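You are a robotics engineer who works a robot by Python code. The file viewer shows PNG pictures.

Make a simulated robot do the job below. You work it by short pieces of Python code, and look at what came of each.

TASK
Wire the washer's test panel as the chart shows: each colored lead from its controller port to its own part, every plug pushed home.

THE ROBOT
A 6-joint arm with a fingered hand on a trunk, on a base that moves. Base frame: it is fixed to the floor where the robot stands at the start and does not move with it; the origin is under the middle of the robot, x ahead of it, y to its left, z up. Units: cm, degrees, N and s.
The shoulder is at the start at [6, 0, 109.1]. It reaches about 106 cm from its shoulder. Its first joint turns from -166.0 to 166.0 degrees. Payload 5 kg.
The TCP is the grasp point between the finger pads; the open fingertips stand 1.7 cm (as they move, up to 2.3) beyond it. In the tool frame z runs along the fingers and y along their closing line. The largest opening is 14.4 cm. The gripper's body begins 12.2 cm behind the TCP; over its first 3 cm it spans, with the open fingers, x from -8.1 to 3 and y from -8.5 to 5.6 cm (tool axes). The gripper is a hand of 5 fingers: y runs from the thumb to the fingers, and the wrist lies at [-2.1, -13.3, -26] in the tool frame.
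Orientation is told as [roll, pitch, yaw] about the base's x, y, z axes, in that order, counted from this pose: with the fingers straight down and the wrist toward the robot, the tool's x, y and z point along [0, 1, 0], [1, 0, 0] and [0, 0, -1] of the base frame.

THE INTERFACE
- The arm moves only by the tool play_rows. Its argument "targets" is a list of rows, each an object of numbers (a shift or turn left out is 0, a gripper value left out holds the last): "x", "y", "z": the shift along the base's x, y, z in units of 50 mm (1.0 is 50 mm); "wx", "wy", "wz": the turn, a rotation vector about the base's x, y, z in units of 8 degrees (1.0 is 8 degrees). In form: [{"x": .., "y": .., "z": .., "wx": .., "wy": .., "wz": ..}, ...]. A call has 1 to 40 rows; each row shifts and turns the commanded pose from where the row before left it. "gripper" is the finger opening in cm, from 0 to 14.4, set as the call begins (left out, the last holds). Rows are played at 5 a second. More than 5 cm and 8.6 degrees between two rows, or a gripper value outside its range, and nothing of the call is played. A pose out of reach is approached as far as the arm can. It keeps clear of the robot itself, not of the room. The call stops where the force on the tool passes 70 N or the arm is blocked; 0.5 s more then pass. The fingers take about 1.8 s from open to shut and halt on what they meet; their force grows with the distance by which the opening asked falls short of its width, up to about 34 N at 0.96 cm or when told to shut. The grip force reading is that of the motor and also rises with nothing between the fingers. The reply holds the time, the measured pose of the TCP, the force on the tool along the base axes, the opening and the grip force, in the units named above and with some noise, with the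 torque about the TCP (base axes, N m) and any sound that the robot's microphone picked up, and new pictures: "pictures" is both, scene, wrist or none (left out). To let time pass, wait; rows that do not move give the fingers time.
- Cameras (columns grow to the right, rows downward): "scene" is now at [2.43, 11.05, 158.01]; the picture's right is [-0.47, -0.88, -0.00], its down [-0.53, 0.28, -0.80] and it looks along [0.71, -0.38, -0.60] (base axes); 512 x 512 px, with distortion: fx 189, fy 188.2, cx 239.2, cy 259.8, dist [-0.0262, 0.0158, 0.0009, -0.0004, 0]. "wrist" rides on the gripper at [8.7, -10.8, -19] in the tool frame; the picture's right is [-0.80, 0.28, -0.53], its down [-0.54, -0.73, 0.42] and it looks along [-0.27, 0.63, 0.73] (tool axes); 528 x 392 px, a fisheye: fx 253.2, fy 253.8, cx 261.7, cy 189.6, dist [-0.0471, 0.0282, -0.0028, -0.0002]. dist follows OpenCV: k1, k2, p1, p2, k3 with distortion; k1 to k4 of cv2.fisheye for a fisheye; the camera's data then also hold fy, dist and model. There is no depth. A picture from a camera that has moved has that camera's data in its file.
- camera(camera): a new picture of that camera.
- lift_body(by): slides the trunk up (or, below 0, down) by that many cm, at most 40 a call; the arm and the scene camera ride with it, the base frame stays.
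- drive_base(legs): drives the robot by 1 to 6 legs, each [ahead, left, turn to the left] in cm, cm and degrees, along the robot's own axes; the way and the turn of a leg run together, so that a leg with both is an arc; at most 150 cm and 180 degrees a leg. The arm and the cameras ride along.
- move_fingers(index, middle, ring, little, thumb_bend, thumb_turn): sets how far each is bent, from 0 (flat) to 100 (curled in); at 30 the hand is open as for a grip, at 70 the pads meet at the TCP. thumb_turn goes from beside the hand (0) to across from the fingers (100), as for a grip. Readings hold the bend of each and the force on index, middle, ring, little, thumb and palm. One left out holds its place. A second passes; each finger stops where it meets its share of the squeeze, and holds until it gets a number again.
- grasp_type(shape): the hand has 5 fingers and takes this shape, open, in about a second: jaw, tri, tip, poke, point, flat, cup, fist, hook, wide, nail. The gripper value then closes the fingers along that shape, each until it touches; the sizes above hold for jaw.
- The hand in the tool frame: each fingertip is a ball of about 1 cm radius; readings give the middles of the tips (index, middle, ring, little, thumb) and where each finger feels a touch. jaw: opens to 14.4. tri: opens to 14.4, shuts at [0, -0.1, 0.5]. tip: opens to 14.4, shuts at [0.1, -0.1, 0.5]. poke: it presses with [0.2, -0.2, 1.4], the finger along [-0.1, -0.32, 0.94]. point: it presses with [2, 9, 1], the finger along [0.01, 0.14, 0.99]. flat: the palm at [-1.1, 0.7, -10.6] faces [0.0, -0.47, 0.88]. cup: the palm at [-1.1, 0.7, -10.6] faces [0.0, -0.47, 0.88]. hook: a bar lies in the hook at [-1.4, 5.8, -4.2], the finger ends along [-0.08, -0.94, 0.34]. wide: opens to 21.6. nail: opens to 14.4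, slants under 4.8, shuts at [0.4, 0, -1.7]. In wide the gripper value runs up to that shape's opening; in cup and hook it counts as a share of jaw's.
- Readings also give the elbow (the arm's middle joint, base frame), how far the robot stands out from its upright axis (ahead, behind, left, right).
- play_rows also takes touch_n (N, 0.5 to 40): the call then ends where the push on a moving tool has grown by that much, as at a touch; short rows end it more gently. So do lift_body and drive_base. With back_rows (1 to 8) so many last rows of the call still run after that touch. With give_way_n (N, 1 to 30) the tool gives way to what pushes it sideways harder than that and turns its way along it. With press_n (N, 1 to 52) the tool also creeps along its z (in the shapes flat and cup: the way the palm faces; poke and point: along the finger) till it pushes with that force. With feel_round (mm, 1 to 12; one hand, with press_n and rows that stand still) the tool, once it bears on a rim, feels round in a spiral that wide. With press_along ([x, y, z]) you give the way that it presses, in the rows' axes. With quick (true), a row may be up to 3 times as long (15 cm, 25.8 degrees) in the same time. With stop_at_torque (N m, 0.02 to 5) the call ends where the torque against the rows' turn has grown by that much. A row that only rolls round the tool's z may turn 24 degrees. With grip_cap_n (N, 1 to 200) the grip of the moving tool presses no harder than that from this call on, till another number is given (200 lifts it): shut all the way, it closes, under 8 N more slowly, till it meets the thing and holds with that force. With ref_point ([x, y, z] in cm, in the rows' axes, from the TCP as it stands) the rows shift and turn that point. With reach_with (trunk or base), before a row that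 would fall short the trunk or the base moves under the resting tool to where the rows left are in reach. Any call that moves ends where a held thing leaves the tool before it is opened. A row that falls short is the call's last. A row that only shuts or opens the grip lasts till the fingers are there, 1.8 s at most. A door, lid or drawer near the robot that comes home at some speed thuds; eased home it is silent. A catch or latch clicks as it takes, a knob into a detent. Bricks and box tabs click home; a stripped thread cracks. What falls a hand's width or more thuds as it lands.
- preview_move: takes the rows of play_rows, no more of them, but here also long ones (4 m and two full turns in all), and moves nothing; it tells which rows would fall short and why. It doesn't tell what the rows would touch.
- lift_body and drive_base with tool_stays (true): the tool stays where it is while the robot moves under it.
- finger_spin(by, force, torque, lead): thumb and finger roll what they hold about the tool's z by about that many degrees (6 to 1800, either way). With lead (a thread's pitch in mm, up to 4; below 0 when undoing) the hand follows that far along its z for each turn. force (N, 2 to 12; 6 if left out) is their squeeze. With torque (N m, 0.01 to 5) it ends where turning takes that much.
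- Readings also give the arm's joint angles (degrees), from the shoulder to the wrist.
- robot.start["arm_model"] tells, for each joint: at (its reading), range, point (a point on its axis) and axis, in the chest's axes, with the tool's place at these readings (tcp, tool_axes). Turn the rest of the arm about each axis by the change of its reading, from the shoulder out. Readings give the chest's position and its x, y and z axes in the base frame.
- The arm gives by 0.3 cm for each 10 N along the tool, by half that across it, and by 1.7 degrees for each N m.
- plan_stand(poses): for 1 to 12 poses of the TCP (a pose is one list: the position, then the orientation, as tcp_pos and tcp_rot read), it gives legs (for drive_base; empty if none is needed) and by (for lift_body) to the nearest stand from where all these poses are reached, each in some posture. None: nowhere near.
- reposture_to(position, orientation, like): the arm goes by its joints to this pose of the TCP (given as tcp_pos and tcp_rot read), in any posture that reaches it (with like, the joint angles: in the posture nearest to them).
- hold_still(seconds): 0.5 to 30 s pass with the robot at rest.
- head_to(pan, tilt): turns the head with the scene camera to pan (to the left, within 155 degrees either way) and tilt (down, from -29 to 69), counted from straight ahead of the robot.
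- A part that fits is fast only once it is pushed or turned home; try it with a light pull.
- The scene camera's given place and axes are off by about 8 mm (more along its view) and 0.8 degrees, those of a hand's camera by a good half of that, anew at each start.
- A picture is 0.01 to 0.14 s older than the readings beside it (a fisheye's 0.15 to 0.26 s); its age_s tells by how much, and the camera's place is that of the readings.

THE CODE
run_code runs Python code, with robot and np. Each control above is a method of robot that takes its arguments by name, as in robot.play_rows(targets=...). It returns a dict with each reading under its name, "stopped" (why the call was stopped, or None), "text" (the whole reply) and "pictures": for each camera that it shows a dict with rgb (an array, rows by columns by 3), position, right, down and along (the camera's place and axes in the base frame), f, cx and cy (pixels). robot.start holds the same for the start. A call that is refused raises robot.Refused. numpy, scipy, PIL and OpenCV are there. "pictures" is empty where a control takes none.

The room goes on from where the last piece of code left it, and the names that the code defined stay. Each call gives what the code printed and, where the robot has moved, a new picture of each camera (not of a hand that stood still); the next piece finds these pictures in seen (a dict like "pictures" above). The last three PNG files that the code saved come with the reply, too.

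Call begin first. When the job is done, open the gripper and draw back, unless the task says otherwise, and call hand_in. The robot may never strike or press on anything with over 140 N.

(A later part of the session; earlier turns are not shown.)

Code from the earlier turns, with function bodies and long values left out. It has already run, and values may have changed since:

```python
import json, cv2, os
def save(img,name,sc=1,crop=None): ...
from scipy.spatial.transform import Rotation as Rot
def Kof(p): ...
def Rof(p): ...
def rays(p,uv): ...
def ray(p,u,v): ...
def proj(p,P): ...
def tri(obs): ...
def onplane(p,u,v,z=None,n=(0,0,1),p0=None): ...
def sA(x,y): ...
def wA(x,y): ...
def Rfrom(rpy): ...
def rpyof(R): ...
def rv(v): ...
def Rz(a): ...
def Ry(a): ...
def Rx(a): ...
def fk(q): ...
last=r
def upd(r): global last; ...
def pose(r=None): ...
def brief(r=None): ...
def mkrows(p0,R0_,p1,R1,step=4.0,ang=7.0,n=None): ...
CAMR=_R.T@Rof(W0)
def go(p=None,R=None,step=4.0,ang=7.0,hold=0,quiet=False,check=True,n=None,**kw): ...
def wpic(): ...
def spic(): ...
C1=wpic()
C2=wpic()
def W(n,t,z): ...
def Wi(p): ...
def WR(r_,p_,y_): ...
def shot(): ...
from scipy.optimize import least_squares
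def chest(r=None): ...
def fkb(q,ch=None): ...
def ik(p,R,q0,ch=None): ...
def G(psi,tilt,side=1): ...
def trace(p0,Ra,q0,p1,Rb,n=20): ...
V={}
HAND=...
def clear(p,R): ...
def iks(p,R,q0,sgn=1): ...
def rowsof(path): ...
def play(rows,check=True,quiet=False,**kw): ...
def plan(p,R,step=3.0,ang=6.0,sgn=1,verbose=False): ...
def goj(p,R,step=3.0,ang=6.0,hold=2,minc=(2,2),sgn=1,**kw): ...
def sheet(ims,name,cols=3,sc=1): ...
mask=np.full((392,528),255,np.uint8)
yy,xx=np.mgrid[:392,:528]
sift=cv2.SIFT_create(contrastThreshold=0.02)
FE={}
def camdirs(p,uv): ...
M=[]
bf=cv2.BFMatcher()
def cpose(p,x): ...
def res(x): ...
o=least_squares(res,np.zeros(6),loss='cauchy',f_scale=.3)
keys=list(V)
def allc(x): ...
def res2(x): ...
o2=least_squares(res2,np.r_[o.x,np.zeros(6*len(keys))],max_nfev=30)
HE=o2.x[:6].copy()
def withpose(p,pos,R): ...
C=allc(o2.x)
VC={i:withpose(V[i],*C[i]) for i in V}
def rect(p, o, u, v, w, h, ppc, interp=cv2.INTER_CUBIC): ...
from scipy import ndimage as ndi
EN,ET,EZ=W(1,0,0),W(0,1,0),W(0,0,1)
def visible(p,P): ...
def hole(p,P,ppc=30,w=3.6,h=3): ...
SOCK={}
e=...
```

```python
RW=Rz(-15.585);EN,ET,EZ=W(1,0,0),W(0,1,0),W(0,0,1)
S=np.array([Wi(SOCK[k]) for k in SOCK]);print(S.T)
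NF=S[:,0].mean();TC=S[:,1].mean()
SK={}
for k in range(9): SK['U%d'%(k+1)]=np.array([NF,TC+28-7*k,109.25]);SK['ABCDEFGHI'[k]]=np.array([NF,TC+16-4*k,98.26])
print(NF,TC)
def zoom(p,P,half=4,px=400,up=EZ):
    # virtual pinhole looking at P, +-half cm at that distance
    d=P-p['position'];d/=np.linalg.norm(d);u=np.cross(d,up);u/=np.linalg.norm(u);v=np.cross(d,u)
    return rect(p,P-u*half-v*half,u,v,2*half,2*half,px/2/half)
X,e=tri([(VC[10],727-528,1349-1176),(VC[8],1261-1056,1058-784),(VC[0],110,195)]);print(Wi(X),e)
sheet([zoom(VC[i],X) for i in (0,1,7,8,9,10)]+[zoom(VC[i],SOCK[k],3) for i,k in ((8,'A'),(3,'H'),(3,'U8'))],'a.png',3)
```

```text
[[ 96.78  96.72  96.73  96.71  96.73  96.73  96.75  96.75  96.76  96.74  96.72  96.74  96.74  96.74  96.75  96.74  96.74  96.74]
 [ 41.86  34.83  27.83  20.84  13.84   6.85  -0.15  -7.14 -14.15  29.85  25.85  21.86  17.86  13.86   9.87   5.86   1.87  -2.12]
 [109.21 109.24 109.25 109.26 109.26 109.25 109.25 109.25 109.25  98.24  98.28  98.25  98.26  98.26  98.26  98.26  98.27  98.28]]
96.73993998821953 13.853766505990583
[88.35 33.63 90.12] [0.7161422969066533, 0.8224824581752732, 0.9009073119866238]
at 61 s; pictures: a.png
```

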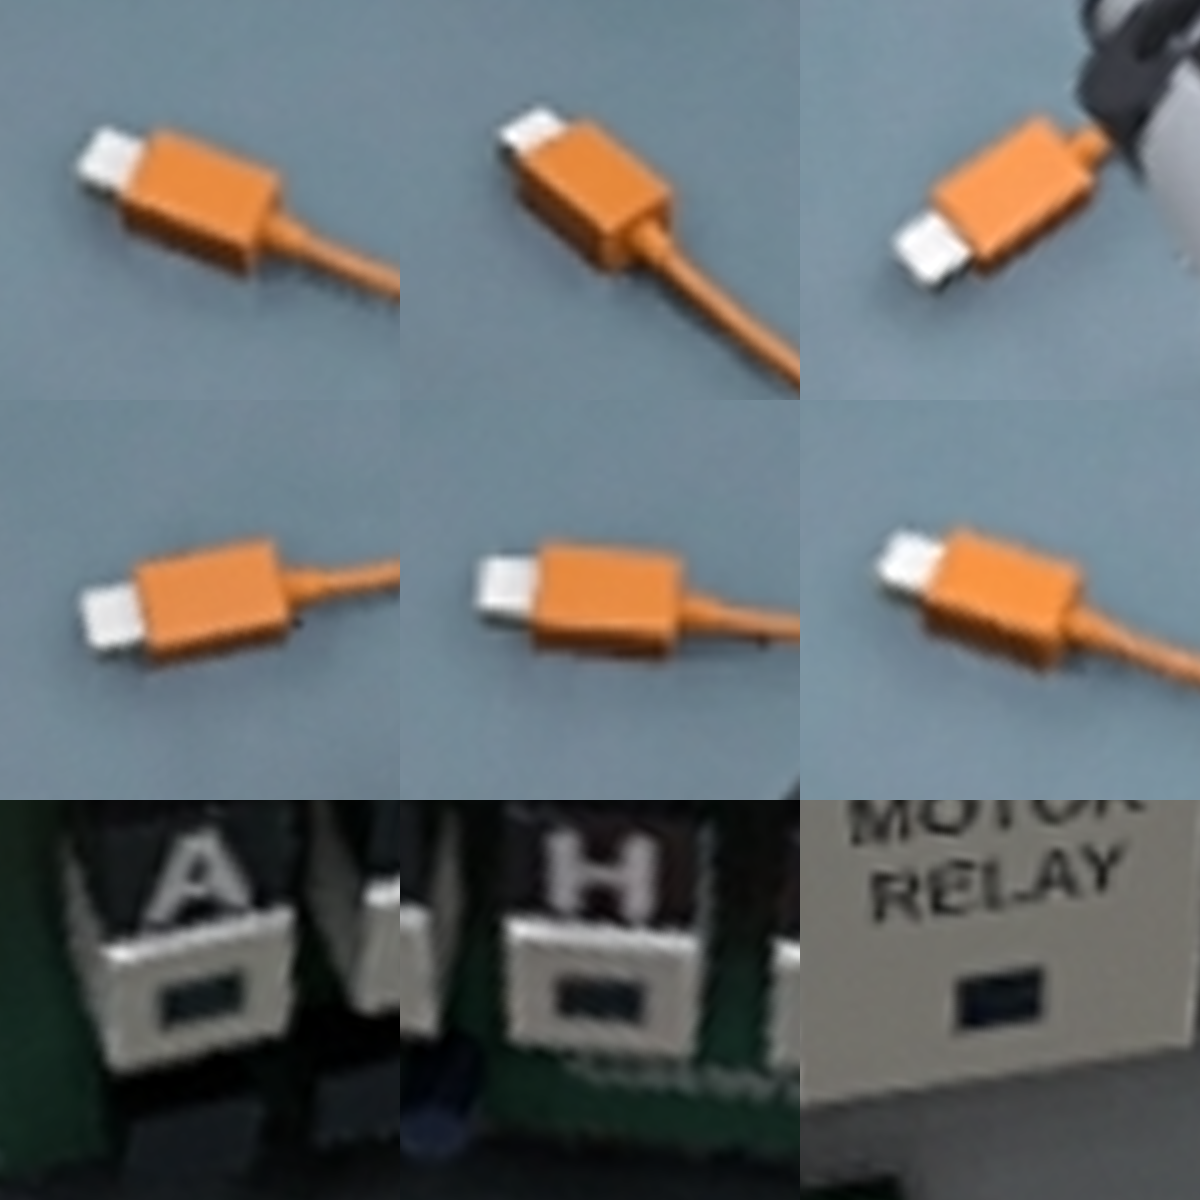

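```python
# plug frame: origin = centre of housing, x = nose direction, z = up
DIM=np.array([2.8,1.75,1.2,1.2,1.2,0.6])
def boxfaces(c,h):
    F=[]
    for ax in range(3):
        a,b=(ax+1)%3,(ax+2)%3
        for sg in (1,-1):
            Q=np.zeros((4,3));Q[:,ax]=sg*h[ax];Q[:,a]=np.array([1,1,-1,-1])*h[a];Q[:,b]=np.array([1,-1,-1,1])*h[b]
            nrm=np.zeros(3);nrm[ax]=sg;F.append((Q+c,nrm))
    return F
def plugparts(D=None):
    D=DIM if D is None else D
    return [boxfaces(np.array([-D[0]/2-.6,0,0]),np.array([.6,.3,.3])),boxfaces(np.zeros(3),D[:3]/2),boxfaces(np.array([D[0]/2+D[3]/2,0,0]),D[3:6]/2)]
SS=8
def render(p,P,R,box,D=None,sig=.55):
    x0,y0,x1,y1=box;lab=np.zeros(((y1-y0)*SS,(x1-x0)*SS),np.uint8)
    c=R.T@(p['position']-P);parts=plugparts(D);L=(DIM if D is None else D)[0]/2
    order=[0,1,2] if c[0]>L else ([2,1,0] if c[0]<-L else [0,2,1])
    for k in order:
        for j,(Q,nrm) in enumerate(parts[k]):
            if (c-Q[0])@nrm<=0: continue
            uv=(proj(p,Q@R.T+P)-[x0,y0]+.5)*SS-.5
            cv2.fillConvexPoly(lab,np.round(uv*16).astype(np.int32),1 if k==0 else 2+(k-1)*6+j,cv2.LINE_8,4)
    out=np.zeros((14,y1-y0,x1-x0),np.float32)
    for l in np.unique(lab):
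        out[l]=cv2.GaussianBlur(cv2.resize((lab==l).astype(np.float32),(x1-x0,y1-y0),interpolation=cv2.INTER_AREA),(0,0),sig)
    return out
def roi(p,P,R,m=5):
    uv=proj(p,np.concatenate([Q for pt in plugparts()[1:] for Q,_ in pt])@R.T+P)
    return (max(0,int(uv[:,0].min()-m)),max(0,int(uv[:,1].min()-m)),min(528,int(uv[:,0].max()+m+1)),min(392,int(uv[:,1].max()+m+1)))
def photo(p,P,R,box,wt,D=None):
    x0,y0,x1,y1=box;A=render(p,P,R,box,D).reshape(14,-1).T;I=p['rgb'][y0:y1,x0:x1].reshape(-1,3).astype(float);w=wt.ravel()[:,None]
    Aw=A*w;c=np.linalg.solve(Aw.T@Aw+1e-2*np.eye(14),Aw.T@(I*w)+1e-2*I.mean(0)[None]);return ((A@c-I)*w).ravel()
def gn(f,x,h,it=8,sc=12,prior=None):
    x=np.array(x,float);h=np.array(h,float)
    for _ in range(it):
        r0=f(x);w=1/np.sqrt(1+(r0/sc)**2)
        J=np.stack([(f(x+np.eye(len(x))[k]*h[k])-f(x-np.eye(len(x))[k]*h[k]))/2 for k in range(len(x))],1)*w[:,None]
        H=J.T@J;g=J.T@(r0*w)
        if prior is not None:
            x0,sd=prior;lam=(20*h/np.array(sd))**2;H=H+np.diag(lam);g=g+lam*(x-x0)/h
        d=-np.linalg.solve(H+1e-3*np.diag(np.diag(H))+1e-6*np.eye(len(x)),g);d*=min(1,5/np.abs(d).max());x+=d*h
        if np.abs(d).max()<.05: break
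    return x,float(np.sqrt((f(x)**2).mean()))
def overlay(p,P,R,half=4,px=400,extra=[],ctr=None):
    ctr=P if ctr is None else ctr
    d=ctr-p['position'];dist=np.linalg.norm(d);d/=dist;u=np.cross(d,np.cross(Rof(p)[:,0],d));u=Rof(p)[:,0]-d*(Rof(p)[:,0]@d);u/=np.linalg.norm(u);v=np.cross(d,u)
    im=rect(p,ctr-u*half-v*half,u,v,2*half+1e-6,2*half+1e-6,px/2/half).copy()
    def pr(Q):
        Q=Q-p['position'];Q=Q/(Q@d)[:,None]*dist;return np.round(((np.c_[Q@u,Q@v]+half)*px/2/half-.5)*16).astype(np.int32)
    if R is not None:
        c=R.T@(p['position']-P)
        for pt in plugparts()[1:]:
            for Q,nrm in pt:
                if (c-Q[0])@nrm>0: cv2.polylines(im,[pr(Q@R.T+P)],True,(0,255,0),1,cv2.LINE_AA,4)
    for Q in extra: cv2.polylines(im,[pr(np.array(Q))],True,(255,0,255),1,cv2.LINE_AA,4)
    return im
ids=(0,1,8,9,10)
def PR(x): return W(*x[:3]),RW@Rz(x[3])
x=np.r_[88.4,33.6,90.0,90,DIM]
for rep in range(2):
    boxes={i:roi(VC[i],*PR(x)) for i in ids}
    wts={i:(mask[b[1]:b[3],b[0]:b[2]]>0)*1. for i,b in boxes.items()}
    x,e=gn(lambda x:np.concatenate([photo(VC[i],*PR(x),boxes[i],wts[i],x[4:]) for i in ids]),x,[.03,.03,.03,1]+[.05]*6,12);print(x,e)
DIM=x[4:].copy()
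sheet([overlay(VC[i],*PR(x)) for i in (0,1,7,8,9,10)],'a.png',3)
```

```text
[88.09 33.48 90.38 90.15  2.82  1.73  1.31  1.03  1.17  0.91] 12.346715621775827
[88.08 33.48 90.4  90.04  2.82  1.73  1.31  1.03  1.17  0.89] 12.457421373450968
at 61 s; pictures: a.png
```

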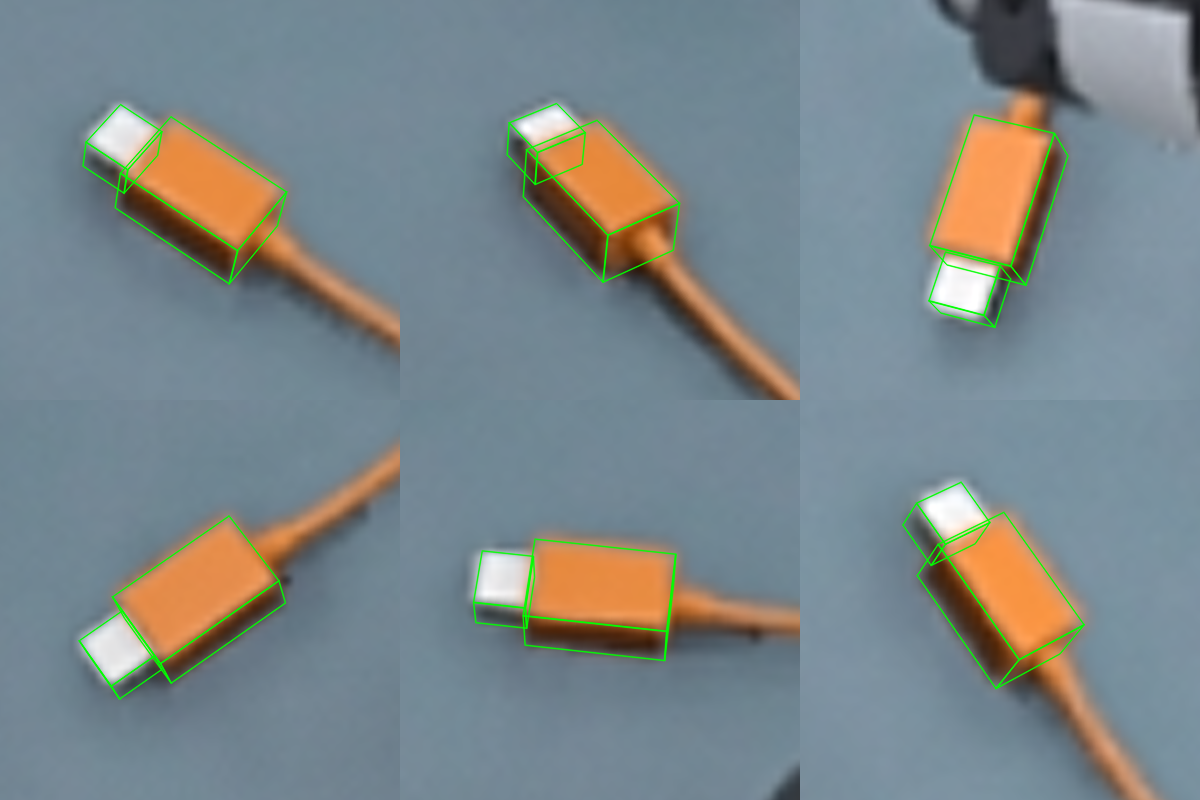

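```python
ZT=89.75; ZP=90.4
def fix(p): return withpose(p,*cpose(p,HE))
maskimg=np.repeat(mask[...,None],3,2)
def mosaic(ps,n0=50,n1=102,t0=-70,t1=50,ppc=12,z=90.2,grid=True,msk=None):
    o=W(n1,t1,z);w,h=t1-t0,n1-n0;best=None
    a=(np.arange(int(w*ppc))+.5)/ppc;b=(np.arange(int(h*ppc))+.5)/ppc
    P=o-a[None,:,None]*ET-b[:,None,None]*EN
    for p in ps:
        uv=proj(p,P).astype(np.float32);im=cv2.remap(p['rgb'],uv[...,0],uv[...,1],cv2.INTER_CUBIC)
        m=cv2.remap(mask if msk is None else msk,uv[...,0],uv[...,1],cv2.INTER_NEAREST)>0
        d=np.linalg.norm(P-p['position'],axis=2);sc=np.where(m,(p['position'][2]-z)/d**3,0)
        if best is None: best=sc;out=im*m[...,None]
        else: k=sc>best;out[k]=im[k];best=np.maximum(best,sc)
    out=np.ascontiguousarray(out.astype(np.uint8))
    if grid:
        for t in range(int(np.ceil(t0/10))*10,int(t1)+1,10):
            x=int((t1-t)*ppc);cv2.putText(out,str(t),(x+2,12),0,.45,(255,255,0),1)
            for n in range(int(np.ceil(n0/10))*10,int(n1)+1,10):
                y=int((n1-n)*ppc);cv2.drawMarker(out,(x,y),(255,255,255),0,7,1);cv2.putText(out,str(n),(2,y-2),0,.45,(255,255,0),1)
    return out
save(mosaic(list(VC.values())+[fix(C1),fix(C2)]),'a.png')
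# depth of features on the parts
pts=[]
for i,j,a,b_ in M:
    pa,pb=VC[i]['position'],VC[j]['position'];da,db=a@Rof(VC[i]).T,b_@Rof(VC[j]).T
    for u,v in zip(da,db):
        if u@v>.97: continue
        t=np.linalg.lstsq(np.c_[u,-v],pb-pa,rcond=None)[0];X1,X2=pa+t[0]*u,pb+t[1]*v
        if np.linalg.norm(X1-X2)<.06: pts.append(Wi((X1+X2)/2))
pts=np.array(pts);k=(pts[:,2]>114.5)&(pts[:,2]<126)&(pts[:,0]<103)&(pts[:,0]>90)
for t in range(46,-22,-7):
    kk=k&(pts[:,1]<t)&(pts[:,1]>t-7)
    if kk.any(): print(t,np.sort(pts[kk,0])[:6],pts[kk,2].max())
```

```text
46 [97.89] 114.58443165421423
39 [97.74 98.06 98.19 98.31 98.33 98.47] 118.91708790210569
32 [ 98.16  98.36  99.99 100.13 100.19 100.2 ] 121.61280892434846
25 [ 98.89  99.43  99.89  99.9  100.05 100.07] 121.86011098652384
18 [96.9  97.47 97.47 97.89 98.06 98.09] 121.79817917747702
11 [ 97.14  98.34 100.03 100.07 100.08 100.09] 123.99639941477375
4 [92.18 97.92 98.53 98.64 98.68 98.68] 123.12742907885783
-3 [97.39 97.86 99.42 99.46] 117.96684718182478
-10 [98.03 98.16 98.19 98.21] 118.21112410226243
at 61 s; pictures: a.png
```

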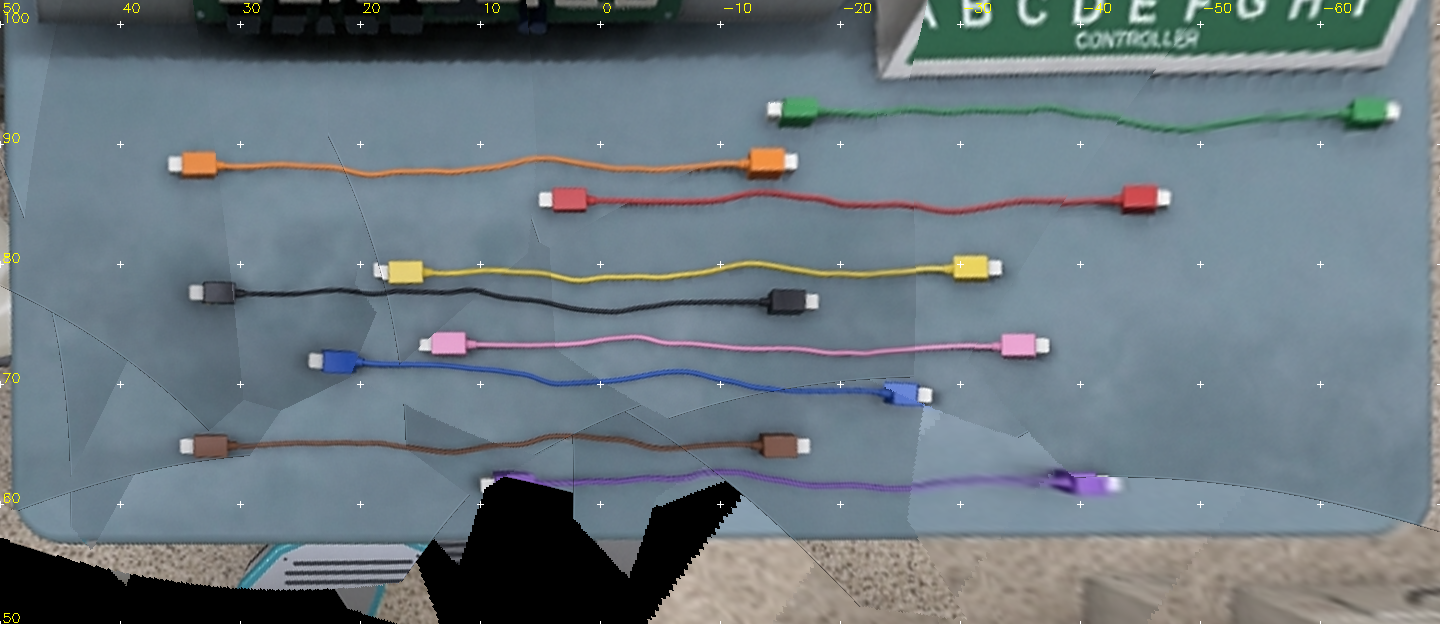

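```python
PIN=np.array([0.05,-0.1,0.45])
def tcp_for(P,R): return np.array(P)-R@PIN
def clear(p,R):
    P=Wi(HAND@R.T+p); zt=(P[:,2]-ZT).min()
    m=(P[:,2]<127)&(P[:,1]<50)&(P[:,1]>-22)
    nn=(NF-P[m,0]).min() if m.any() else 99
    m=(P[:,2]<118)&(P[:,1]<-20)&(P[:,1]>-68)
    nc=(95.5+(P[m,2]-ZT)*.2-P[m,0]).min() if m.any() else 99
    return zt,min(nn,nc)
HAND=np.array([[0,2.3,.5],[0,-2.3,.5],[3.4,5.8,-9],[3.4,-6,-10],[-7.3,4,-6.3],[-7.3,5.8,-10],[-8.2,3,-13],[-8.2,-5,-16],[-2,4,-3.5],[11.5,-11,-19],[9,-14,-19],[9,-9,-17],[11,-12,-23],[-2,-13.3,-26],[-8,-13,-26],[4,-13,-26],[-2,-19,-26]])
for nm,P,psi in [('orR',(88.5,-13.8,90.8),-90),('orRup',(84,-10,102),-90),('mid',(84,-5,102),-45),('H',(95,1.9,98.6),0),('I',(95,-2.1,98.6),0),('bkR',(77,-15.5,90.8),-90),('brR',(65,-15,90.8),-90),('yeR',(80,-29,90.8),-90),('U1',(95,41.9,109.6),0),('U3',(95,27.9,109.6),0),('U5',(95,13.9,109.6),0),('U7',(95,0,109.6),0),('U9',(95,-14,109.6),0)]:
    R=G(psi,45,-1);p=tcp_for(W(*P),R)
    print(nm,iks(p,R,last['joint angles'],-1),iks(p,R,last['joint angles'],1),np.round(clear(p,R),1))
```

```text
orR [ 12.45  37.43   0.   102.03  77.08 -32.02 -98.02] [  12.45   37.43    0.    102.02 -119.27   32.01   65.65] [1.  2.3]
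orRup [   9.16   19.48    0.    111.19   96.81  -32.68 -117.3 ] [  9.17  19.48   0.   111.18 -99.88  32.66  46.02] [12.2  6.8]
mid [ 23.08  12.06   0.   121.63 -65.28 -24.01   3.22] [ 23.06  12.06   0.   121.63 102.58  24.   171.09] [12.2  9.5]
H [ 25.58  39.04   0.    85.66 -93.36 -67.53  27.02] [ 25.57  39.05   0.    85.66  49.67  67.51 170.05] [8.8 1.3]
I [ 28.88  41.69   0.    81.12 -94.27 -71.52  29.11] [ 28.87  41.7    0.    81.13  46.11  71.5  169.5 ] [8.8 1.3]
bkR [ 17.67  25.79   0.   123.04  56.09 -34.82 -77.37] [  17.68   25.8     0.    123.02 -141.74   34.8    84.81] [ 1.  13.8]
brR [ 23.01  14.16   0.   142.97  41.66 -40.58 -62.54] [  23.02   14.17    0.    142.95 -159.3    40.57   96.52] [ 1.  25.8]
yeR [ 31.17  34.54   0.   107.34  38.75 -22.91 -77.13] [  31.17   34.54    0.    107.32 -152.82   22.89   91.31] [ 1.  10.8]
U1 [ -13.6    25.71    0.     90.   -106.29  -33.74   48.06] [ -13.61   25.72    0.     90.01   56.46   33.73 -149.19] [19.8  1.3]
U3 [  0.48  22.91   0.    94.14 -99.91 -46.75  40.64] [   0.47   22.91    0.     94.15   55.69   46.74 -163.75] [19.8  1.3]
U5 [ 14.62  25.39   0.    90.51 -98.16 -61.14  39.42] None [19.8  1.3]
U7 [ 27.18  33.03   0.    78.85 -97.45 -75.86  42.4 ] None [19.8  1.3]
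U9 [ 37.6   47.06   0.    55.88 -95.2  -92.49  51.39] None [19.8  1.3]
at 61 s; pictures: none, as the robot has not moved
```

```python
goj(W(68,10,114),WR(0,0,0))
R=G(-90,45,-1);p=W(68,-5,112);q=iks(p,R,last['joint angles'],-1);print(q)
r=upd(robot.reposture_to(position=[float(a) for a in p],orientation=[float(a) for a in rpyof(R)],like=[float(a) for a in q]));brief()
SG=-1
goj(tcp_for(W(86.5,-13.8,97),R),R,sgn=-1,hold=3,gripper=2.8)
A=fix(shot());save(A['rgb'],'a.png',2)
```

```text
t 62.9 pos [68.07, -8.59, 113.9] rot [0.3, -0.1, -15.5] F [-1.23, -0.93, 0.53] M [0.02, 0.03, -0.01] w 2.12 gf 0.1 ff [0.0, 0.0, 0.0, 0.0, 0.0, 0.0] q [12.0, -18.0, 0.0, 125.9, 1.0, 41.9, -29.2] 
[   4.95  -14.18    0.    134.38  117.61  -38.46 -135.21]
t 67.6 pos [64.12, -23.11, 112.03] rot [-44.8, 0.1, -15.4] F [-0.3, 0.2, -0.2] M [-0.01, 0.01, -0.01] w 2.12 gf 0.1 ff [0.0, 0.0, 0.0, 0.1, 0.0, 0.0] q [5.0, -14.1, 0.0, 134.3, 117.7, -38.3, -135.5] 
t 70.6 pos [79.87, -36.34, 97.34] rot [-45.2, 0.2, -15.8] F [0.2, -0.19, -0.12] M [-0.01, -0.04, 0.0] w 2.83 gf 0.0 ff [0.1, 0.0, 0.0, 0.0, 0.1, 0.0] q [12.5, 28.4, 0.0, 106.0, 86.5, -30.7, -109.5]
at 71 s; pictures: scene, wrist, a.png
```

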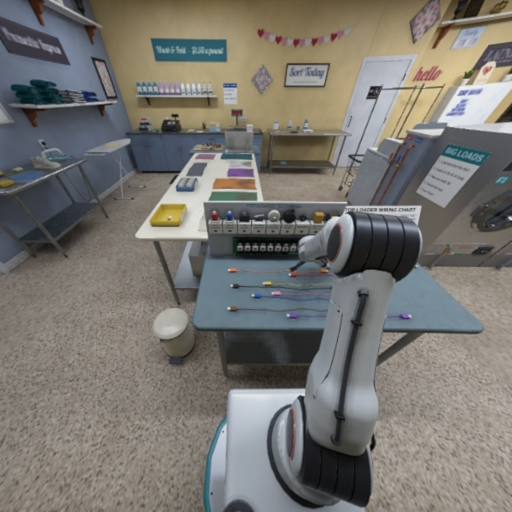

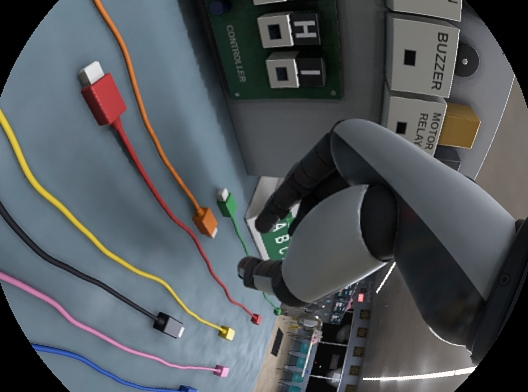

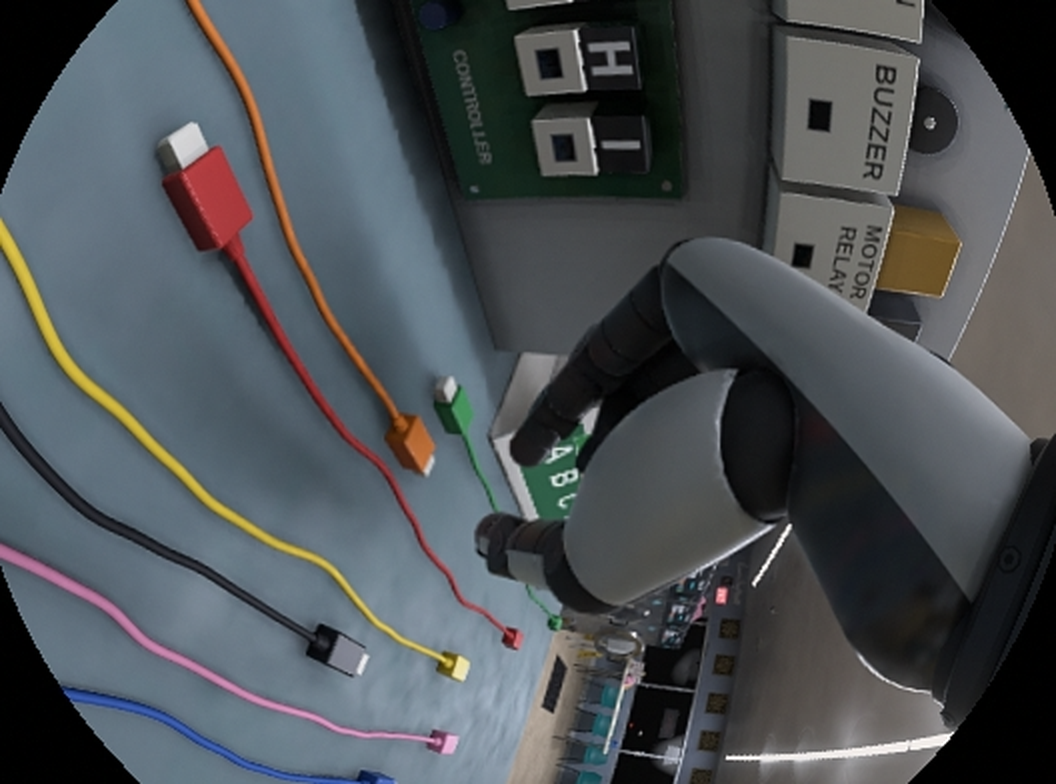

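```python
def fitplug(ps,n,t,psi,z=None,freez=False,reps=2,msk=None):
    x=np.array([n,t,ZP if z is None else z,psi],float);msk=mask if msk is None else msk
    for rep in range(reps):
        B=[roi(p,*PR(x),m=5 if rep==0 else 4) for p in ps];Wt=[(msk[b[1]:b[3],b[0]:b[2]]>0)*1. for b in B]
        x,e=gn(lambda x:np.concatenate([photo(p,*PR(x),b,w) for p,b,w in zip(ps,B,Wt)]),x,[.04,.04,.04,1.5],10,prior=(x.copy(),[5,5,5 if freez else 1e-4,90]))
    return x,e
ps=[A,VC[1],VC[3],VC[2]]
x=np.r_[85.4,2.5,90.4,90,DIM]
for rep in range(2):
    B=[roi(p,*PR(x)) for p in ps]
    x,e=gn(lambda x:np.concatenate([photo(p,*PR(x),b,np.ones((b[3]-b[1],b[2]-b[0])),x[4:]) for p,b in zip(ps,B)]),x,[.03,.03,.03,1]+[.05]*6,12);print(x,e)
DIM=x[4:].copy();xr=x
x1,e=fitplug([A],88.5,-13.8,-90);print(x1,e)
x2,e=fitplug([A,VC[1],VC[2]],88.5,-13.8,-90,freez=True);print(x2,e)
print(last['fingertips'])
def circ(p,C,r=1.):
    d=C-p['position'];d/=np.linalg.norm(d);u=np.cross(d,[0,0,1.]);u/=np.linalg.norm(u);v=np.cross(d,u);a=np.linspace(0,6.283,30)[:,None]
    return C+r*(np.cos(a)*u+np.sin(a)*v)
def toolpose(p):
    # tool pose implied by the picture's own camera pose
    R=Rof(p)@CAMRc.T; return p['position']-R@CAMPc,R
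CAMR0=Rot.from_matrix([V[i]['tR'].T@Rof(V[i]) for i in V]).mean().as_matrix();CAMP0=np.mean([V[i]['tR'].T@(V[i]['position']-V[i]['tp']) for i in V],0)
CAMRc=CAMR0@rv(HE[3:]);CAMPc=CAMP0+CAMR0@HE[:3];print(CAMP0,CAMPc)
tp,tR=toolpose(A);tips=A['tips']@tR.T+tp
sheet([overlay(A,*PR(xr[:4])),overlay(A,*PR(x1)),overlay(A,tp,None,5,extra=[circ(A,tips[0]),circ(A,tips[4])])],'a.png',3,1.3)
```

```text
[85.07  2.46 90.71 90.56  2.8   1.69  1.37  1.01  1.14  1.06] 15.780556558327618
[85.06  2.45 90.71 90.61  2.78  1.69  1.4   1.03  1.14  1.09] 15.636260508727828
[ 88.18 -13.95  90.4  -89.97] 20.535001758785857
[ 87.97 -13.62  90.61 -90.74] 19.526304149379285
[[0.01, 2.32, 0.47], [-1.17, -0.47, -6.6], [-3.49, -0.97, -7.78], [-5.13, -1.17, -8.68], [-0.01, -2.53, 0.38]]
[  8.72 -10.86 -18.94] [  8.56 -10.55 -18.45]
at 71 s; pictures: a.png
```

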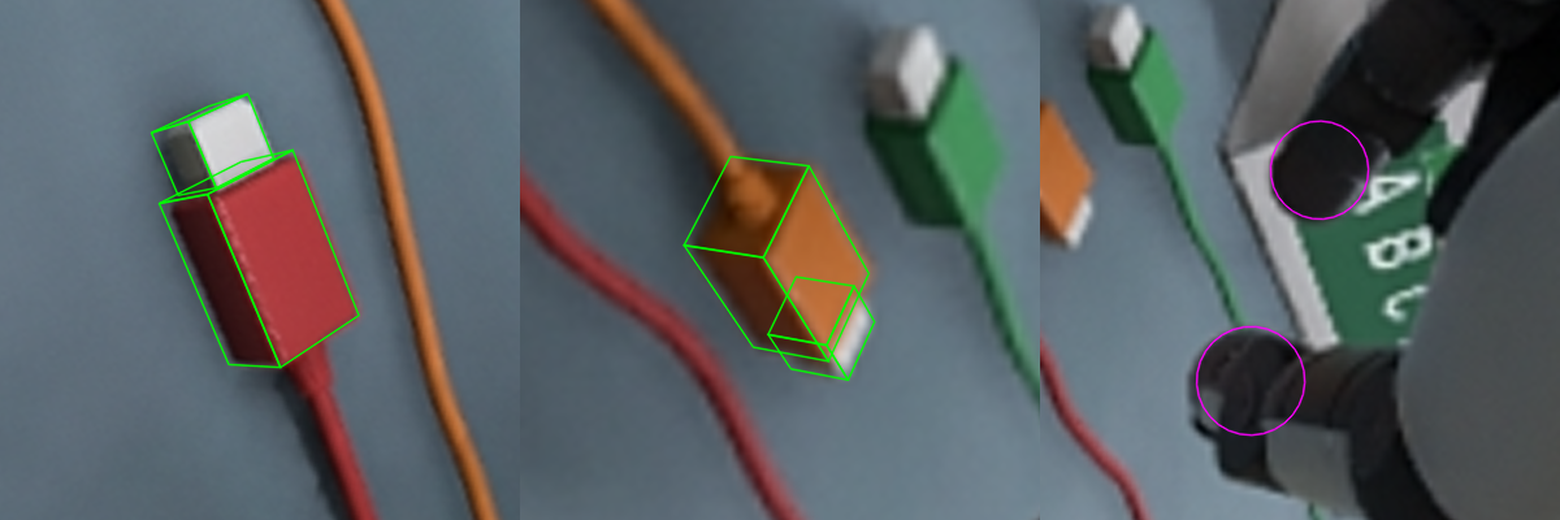

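```python
for k in ('H','I','U7','U8'):
    P,sc=hole(A,W(*SK[k]));print(k,Wi(P)-SK[k],sc)
sheet([rect(A,W(*SK[k])+2*ET+2*EZ,-ET,-EZ,4,4,100) for k in ('H','I','U7')]+[zoom(A,PR(xr)[0],2.5),overlay(VC[1],*PR(xr),2.5),overlay(VC[3],*PR(xr),2.5)],'a.png',3)
x=np.r_[xr[:4],2.8,1.7,1.3,1.05,1.15,.85]
for rep in range(2):
    b=roi(A,*PR(x))
    x,e=gn(lambda x:photo(A,*PR(x),b,np.ones((b[3]-b[1],b[2]-b[0])),x[4:]),x,[.03,.03,.03,1]+[.05]*6,12,prior=(x.copy(),[9,9,9,90,1e-4,9,9,9,9,9]));print(x,e)
```

```text
H [ 0.   -0.15  0.12] 0.99109143
I [ 0.   -0.15  0.12] 0.98850614
U7 [-0.   -0.15  0.12] 0.9923507
U8 [-0.   -0.12  0.08] 0.97077936
[85.12  2.4  90.66 91.04  2.8   1.7   1.35  1.06  1.15  1.05] 15.593686715401322
[85.13  2.4  90.65 91.07  2.8   1.7   1.34  1.06  1.15  1.06] 15.663180588863577
at 71 s; pictures: a.png
```

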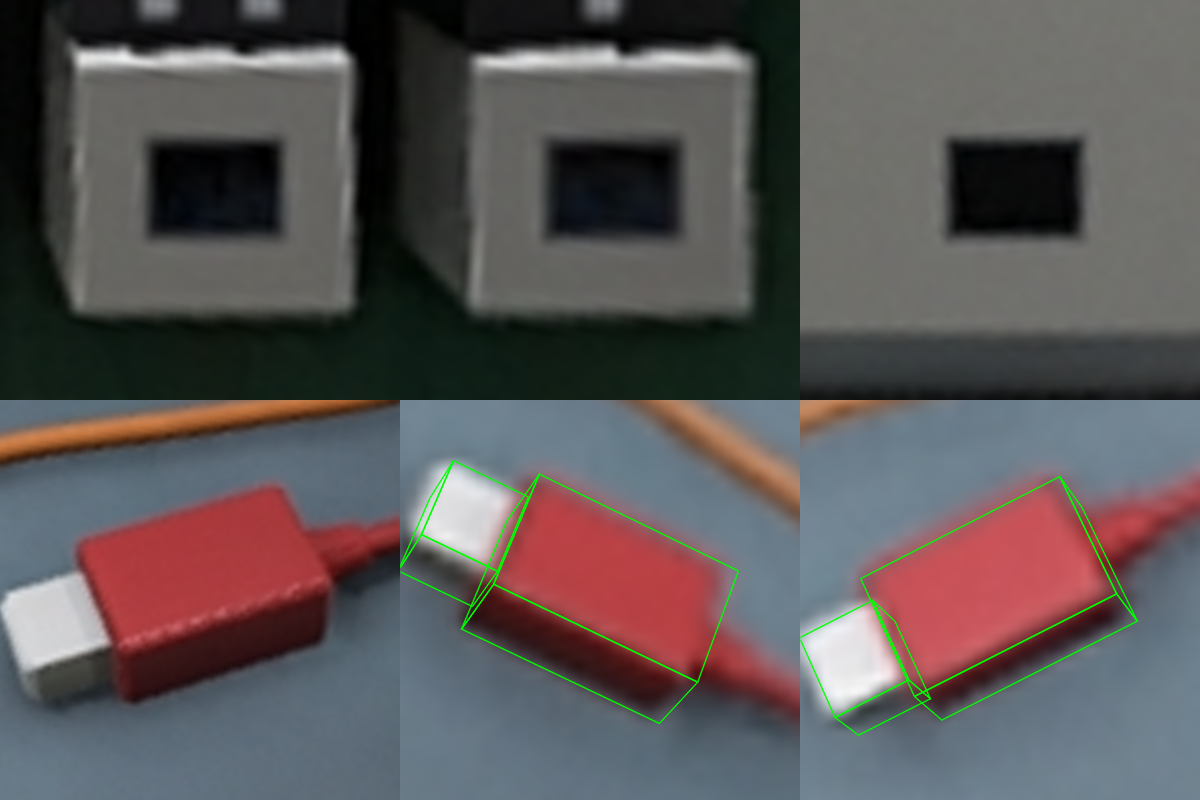

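```python
DIM=np.array([2.8,1.72,1.3,1.08,1.18,.85]);ZP=90.5
LOG=[A]
def pinch(r=None):
    p,R=pose(r);return Wi(p+R@PIN)
R=G(-90,45,-1)
go(tcp_for(W(88.1,-13.45,93),R),R,step=2,hold=3)
A2=fix(shot());LOG.append(A2)
r=go(tcp_for(W(88.1,-13.45,90.2),R),R,step=.25,touch_n=3);print(pinch())
print(r['text'])
A3=fix(shot());brief()
sheet([zoom(A2,W(88.1,-13.5,91),5,500),zoom(A3,W(88.1,-13.5,91),5,500)],'a.png',2)
```

```text
t 72.4 pos [81.43, -36.27, 93.37] rot [-45.0, -0.3, -15.4] F [0.36, 0.14, -0.11] M [-0.02, 0.01, -0.01] w 2.83 gf 0.0 ff [0.1, 0.1, 0.0, 0.0, 0.0, 0.0] q [12.0, 34.1, 0.0, 103.8, 79.5, -31.9, -100.6] 
t 75.4 pos [81.41, -36.34, 91.57] rot [-45.0, -0.3, -15.4] F [0.6, 0.2, 1.2] M [-0.02, 0.03, -0.03] w 2.97 gf 0.1 ff [0.0, 0.0, 0.1, 0.0, 0.0, 0.0] q [12.0, 36.1, 0.0, 103.6, 76.5, -32.6, -96.9] STOP:stopped in row 10: the force on the tool changed by as much as was asked; the commanded pose now lies on the row's line, as far along as the tool got
   >> stopped in row 10: the force on the tool changed by as much as was asked; the commanded pose now lies on the row's line, as far along as the tool got
[ 88.08 -13.41  91.22]
time_s: 75.4
tcp_pos: [81.41, -36.34, 91.57]
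tcp_rot: [-45.0, -0.3, -15.4]
contact_force: [0.6, 0.2, 1.2]
moment: [-0.02, 0.03, -0.03]
width: 2.97
grasp_force: 0.1
shape: tip
bend: [62.0, 93.0, 95.0, 96.0, 62.0, 100.0]
finger forces: [0.0, 0.0, 0.1, 0.0, 0.0, 0.0]
fingertips: [[0.01, 2.32, 0.47], [-1.17, -0.47, -6.6], [-3.49, -0.97, -7.78], [-5.13, -1.17, -8.68], [-0.21, -2.47, 0.3]]
joint angles: [12.0, 36.1, 0.0, 103.6, 76.5, -32.6, -96.9]
elbow: [46.2, -3.31, 140.07]
joints allow a turn about the tool's z of: [130.0, -10.0]
trunk travel left (down, up): [-54.9, 4.1]
robot x, y, heading: [18.9, 9.22, -14.7]
stands out: [77.9, 31.9, 31.9, 31.9]
chest position: [19.35, 9.05, 113.89]
chest axes: [[0.9674, -0.2531, -0.0013], [0.2531, 0.9674, 0.0], [0.0013, -0.0004, 1.0]]
head pan, tilt: [0.0, 41.9]
stopped in row 10: the force on the tool changed by as much as was asked; the commanded pose now lies on the row's line, as far along as the tool got
t 75.9 pos [81.43, -36.31, 91.61] rot [-45.0, -0.3, -15.4] F [0.68, 0.41, 2.43] M [-0.03, 0.04, 0.02] w 2.72 gf 0.1 ff [0.1, 0.1, 0.1, 0.1, 0.2, 0.1] q [12.0, 36.1, 0.0, 103.6, 76.6, -32.6, -97.0]
at 76 s; pictures: scene, wrist, a.png
```

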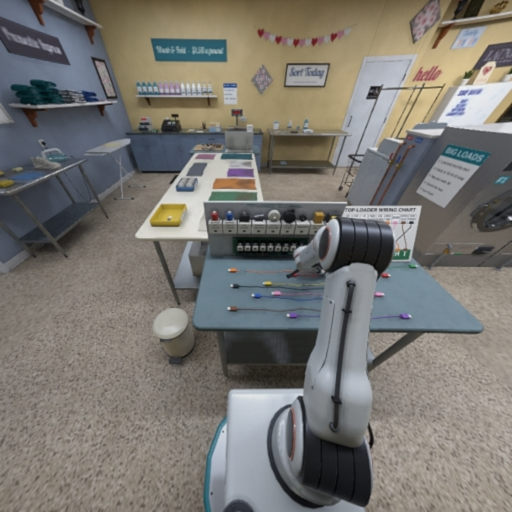

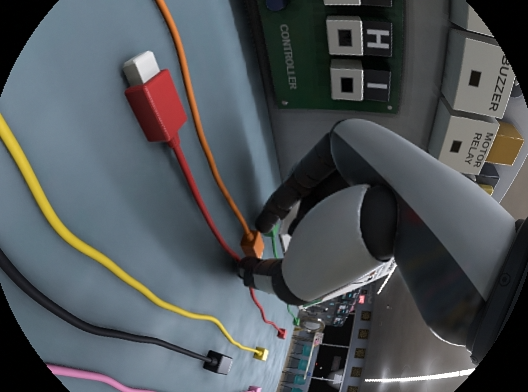

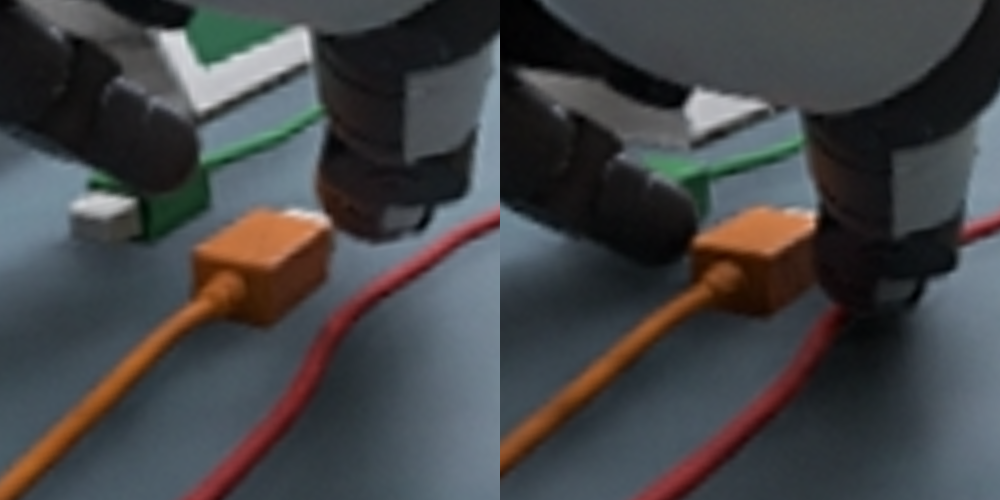

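```python
go(tcp_for(W(88.1,-13.45,91.6),R),R,hold=1)
r=upd(robot.play_rows(targets=[{}]*3,gripper=2.1));brief()
r=go(tcp_for(W(88.1,-13.45,90.2),R),R,step=.15,touch_n=2.5);print(pinch(),r['fingertips'])
A3=fix(shot());brief();print(pinch(),last['fingertips']);LOG.append(A3)
sheet([zoom(A3,W(88.1,-13.5,91),5,600)],'a.png',1)
```

```text
t 76.7 pos [81.39, -36.49, 91.93] rot [-45.2, 0.4, -16.0] F [0.0, -0.6, 0.4] M [-0.01, -0.02, 0.02] w 2.85 gf 0.0 ff [0.0, 0.0, 0.0, 0.1, 0.1, 0.0] q [11.9, 36.1, 0.0, 102.8, 79.7, -32.5, -100.0] 
t 78.2 pos [81.41, -36.45, 91.98] rot [-45.2, 0.4, -16.0] F [-0.01, 0.25, 0.52] M [0.05, 0.04, -0.02] w 1.84 gf 2.5 ff [2.2, 0.0, 0.1, 0.0, 2.0, 0.0] q [11.9, 36.0, 0.0, 102.9, 79.7, -32.6, -100.0] 
   >> touch: [[0.2, 0.94, 0.64], -, -, -, [0.23, -0.94, 0.54]]
t 79.7 pos [81.45, -36.41, 91.54] rot [-45.1, 0.4, -16.0] F [0.5, 0.3, 2.0] M [-0.01, 0.04, 0.02] w 2.02 gf 1.5 ff [0.4, 0.0, 0.0, 0.0, 0.4, 0.0] q [11.8, 36.2, 0.0, 103.0, 79.3, -32.7, -99.4] STOP:stopped in row 5: the force on the tool changed by as much as was asked; the commanded pose now lies on the row's line, as far along as the tool got
   >> touch: [[-0.01, 0.85, 0.43], -, -, -, [0.07, -0.97, 0.39]]
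   >> stopped in row 5: the force on the tool changed by as much as was asked; the commanded pose now lies on the row's line, as far along as the tool got
[ 88.13 -13.47  91.19] [[0.0, 1.82, 0.5], [-1.23, -0.47, -7.08], [-3.6, -1.01, -8.26], [-5.13, -1.13, -9.14], [-0.03, -2.05, 0.33]]
t 80.2 pos [81.45, -36.42, 91.54] rot [-45.1, 0.3, -16.1] F [0.32, 0.46, 1.21] M [-0.02, 0.01, 0.0] w 2.02 gf 0.5 ff [0.5, 0.0, 0.1, 0.0, 0.3, 0.0] q [11.8, 36.2, 0.0, 103.1, 79.2, -32.7, -99.4] 
   >> touch: [[0.16, 0.91, 0.5], -, -, -, [-0.03, -0.92, 0.39]]
[ 88.14 -13.48  91.19] [[0.0, 1.82, 0.5], [-1.23, -0.47, -7.08], [-3.6, -1.01, -8.26], [-5.12, -1.19, -9.14], [-0.03, -2.05, 0.33]]
at 80 s; pictures: scene, wrist, a.png
```

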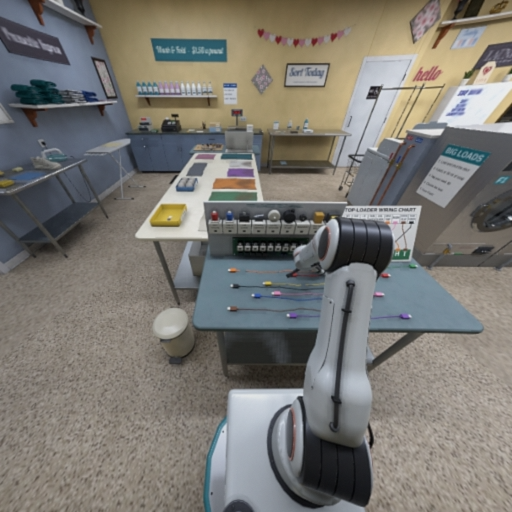

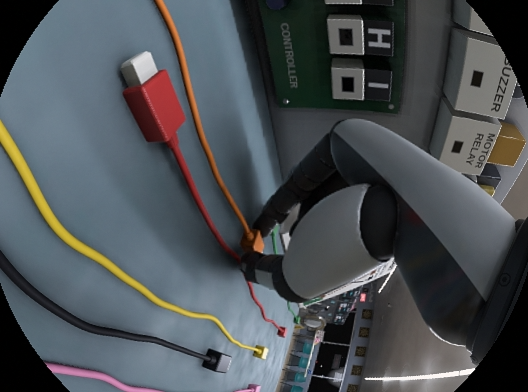

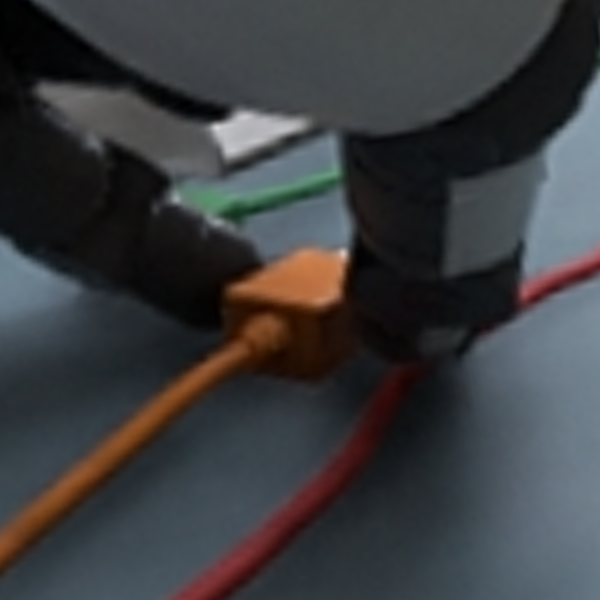

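```python
r=upd(robot.play_rows(targets=[{}]*4,gripper=2.45));brief()
for i in range(4):
    r=upd(robot.play_rows(targets=[{'z':-.1/5},{},{},{}]));print(pinch(),r['mean force'],r['finger forces'],r['fingertips'][0],r['fingertips'][4],r.get('touch'))
    if r['mean force'][2]>5: break
```

```text
t 81.6 pos [81.47, -36.43, 91.55] rot [-45.1, 0.3, -16.1] F [0.45, 0.11, 1.09] M [-0.02, 0.04, -0.03] w 2.64 gf 0.2 ff [0.0, 0.0, 0.1, 0.0, 0.1, 0.0] q [11.9, 36.2, 0.0, 103.0, 79.2, -32.7, -99.4] 
[ 88.17 -13.45  91.21] [1.23, 0.27, 3.28] [0.0, 0.0, 0.0, 0.1, 0.1, 0.0] [0.09, 2.22, 0.51] [0.0, -2.4, 0.5] None
[ 88.18 -13.46  91.16] [0.3, -0.04, 4.1] [0.0, 0.1, 0.0, 0.0, 0.0, 0.0] [0.09, 2.22, 0.51] [-0.14, -2.38, 0.47] None
[ 88.1  -13.31  91.34] [-0.38, 1.59, 7.06] [0.0, 0.1, 0.0, 0.0, 0.1, 0.0] [-0.02, 2.35, 0.57] [0.0, -2.39, 0.52] None
at 85 s; pictures: scene, wrist
```

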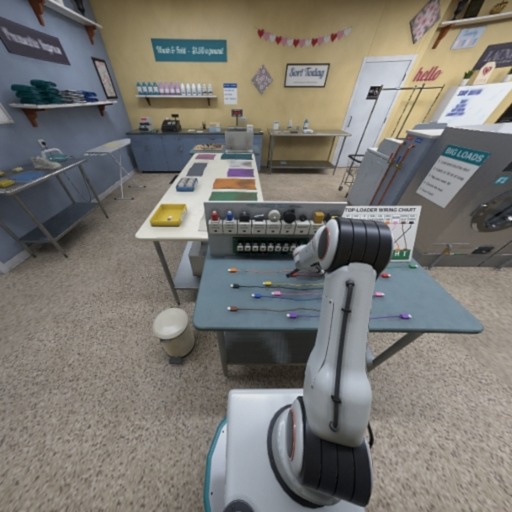

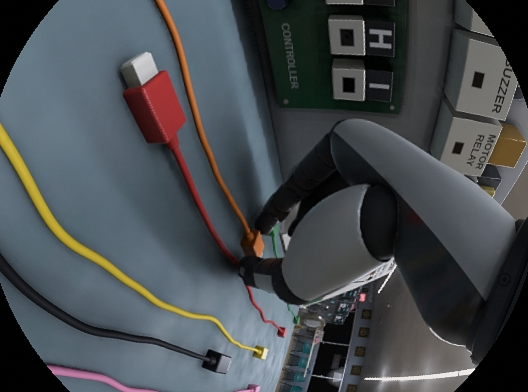

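```python
print(last['moment'])
r=upd(robot.play_rows(targets=[{'z':.22/5},{},{},{}]));brief()
r=upd(robot.play_rows(targets=[{}]*6,gripper=0,grip_cap_n=20));brief();print(pinch(),r['fingertips'])
A4=fix(shot())
r=upd(robot.play_rows(targets=[{'z':.16}]*6+[{}]*2));brief();print(pinch(),r['fingertips'])
A5=fix(shot());LOG+=[A4,A5]
sheet([zoom(a,toolpose(a)[0],4,600) for a in (A4,A5)],'a.png',2)
```

```text
[0.04, 0.17, -0.08]
t 85.7 pos [81.47, -36.37, 91.67] rot [-45.3, 0.5, -16.0] F [-1.02, -0.55, 4.51] M [0.01, 0.08, 0.03] w 2.77 gf 0.1 ff [0.0, 0.1, 0.0, 0.0, 0.0, 0.1] q [11.8, 36.3, 0.0, 102.9, 79.5, -32.8, -99.8] 
t 88.3 pos [81.37, -36.42, 91.89] rot [-45.1, -0.1, -15.7] F [-0.42, -0.38, 3.28] M [-0.08, -0.12, -0.08] w 1.21 gf 19.7 ff [27.6, 0.0, 0.0, 0.0, 20.4, 0.1] q [12.0, 36.1, 0.0, 103.1, 77.9, -32.5, -98.3] 
   >> touch: [[0.37, 1.08, 0.87], -, -, -, [0.01, -0.9, 0.37]]
[ 88.06 -13.5   91.54] [[0.32, 1.48, 0.59], [-1.19, -0.3, -8.31], [-3.62, -0.77, -9.29], [-5.36, -0.64, -9.95], [-0.13, -1.67, 0.41]]
t 90.9 pos [81.37, -36.42, 96.32] rot [-44.8, 0.1, -15.6] F [-0.03, 0.04, 0.02] M [-0.03, 0.0, 0.02] w 1.19 gf 8.7 ff [10.0, 0.1, 0.1, 0.1, 10.0, 0.0] q [12.1, 30.9, 0.0, 103.4, 87.0, -30.4, -109.7] 
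   >> touch: [[0.14, 0.84, 0.61], -, -, -, [-0.07, -0.86, 0.37]]
[ 88.06 -13.5   95.97] [[0.04, 1.55, 0.58], [-1.2, -0.25, -8.39], [-3.59, -0.65, -9.33], [-5.29, -0.64, -10.1], [-0.06, -1.8, 0.43]]
at 92 s; pictures: scene, wrist, a.png
```

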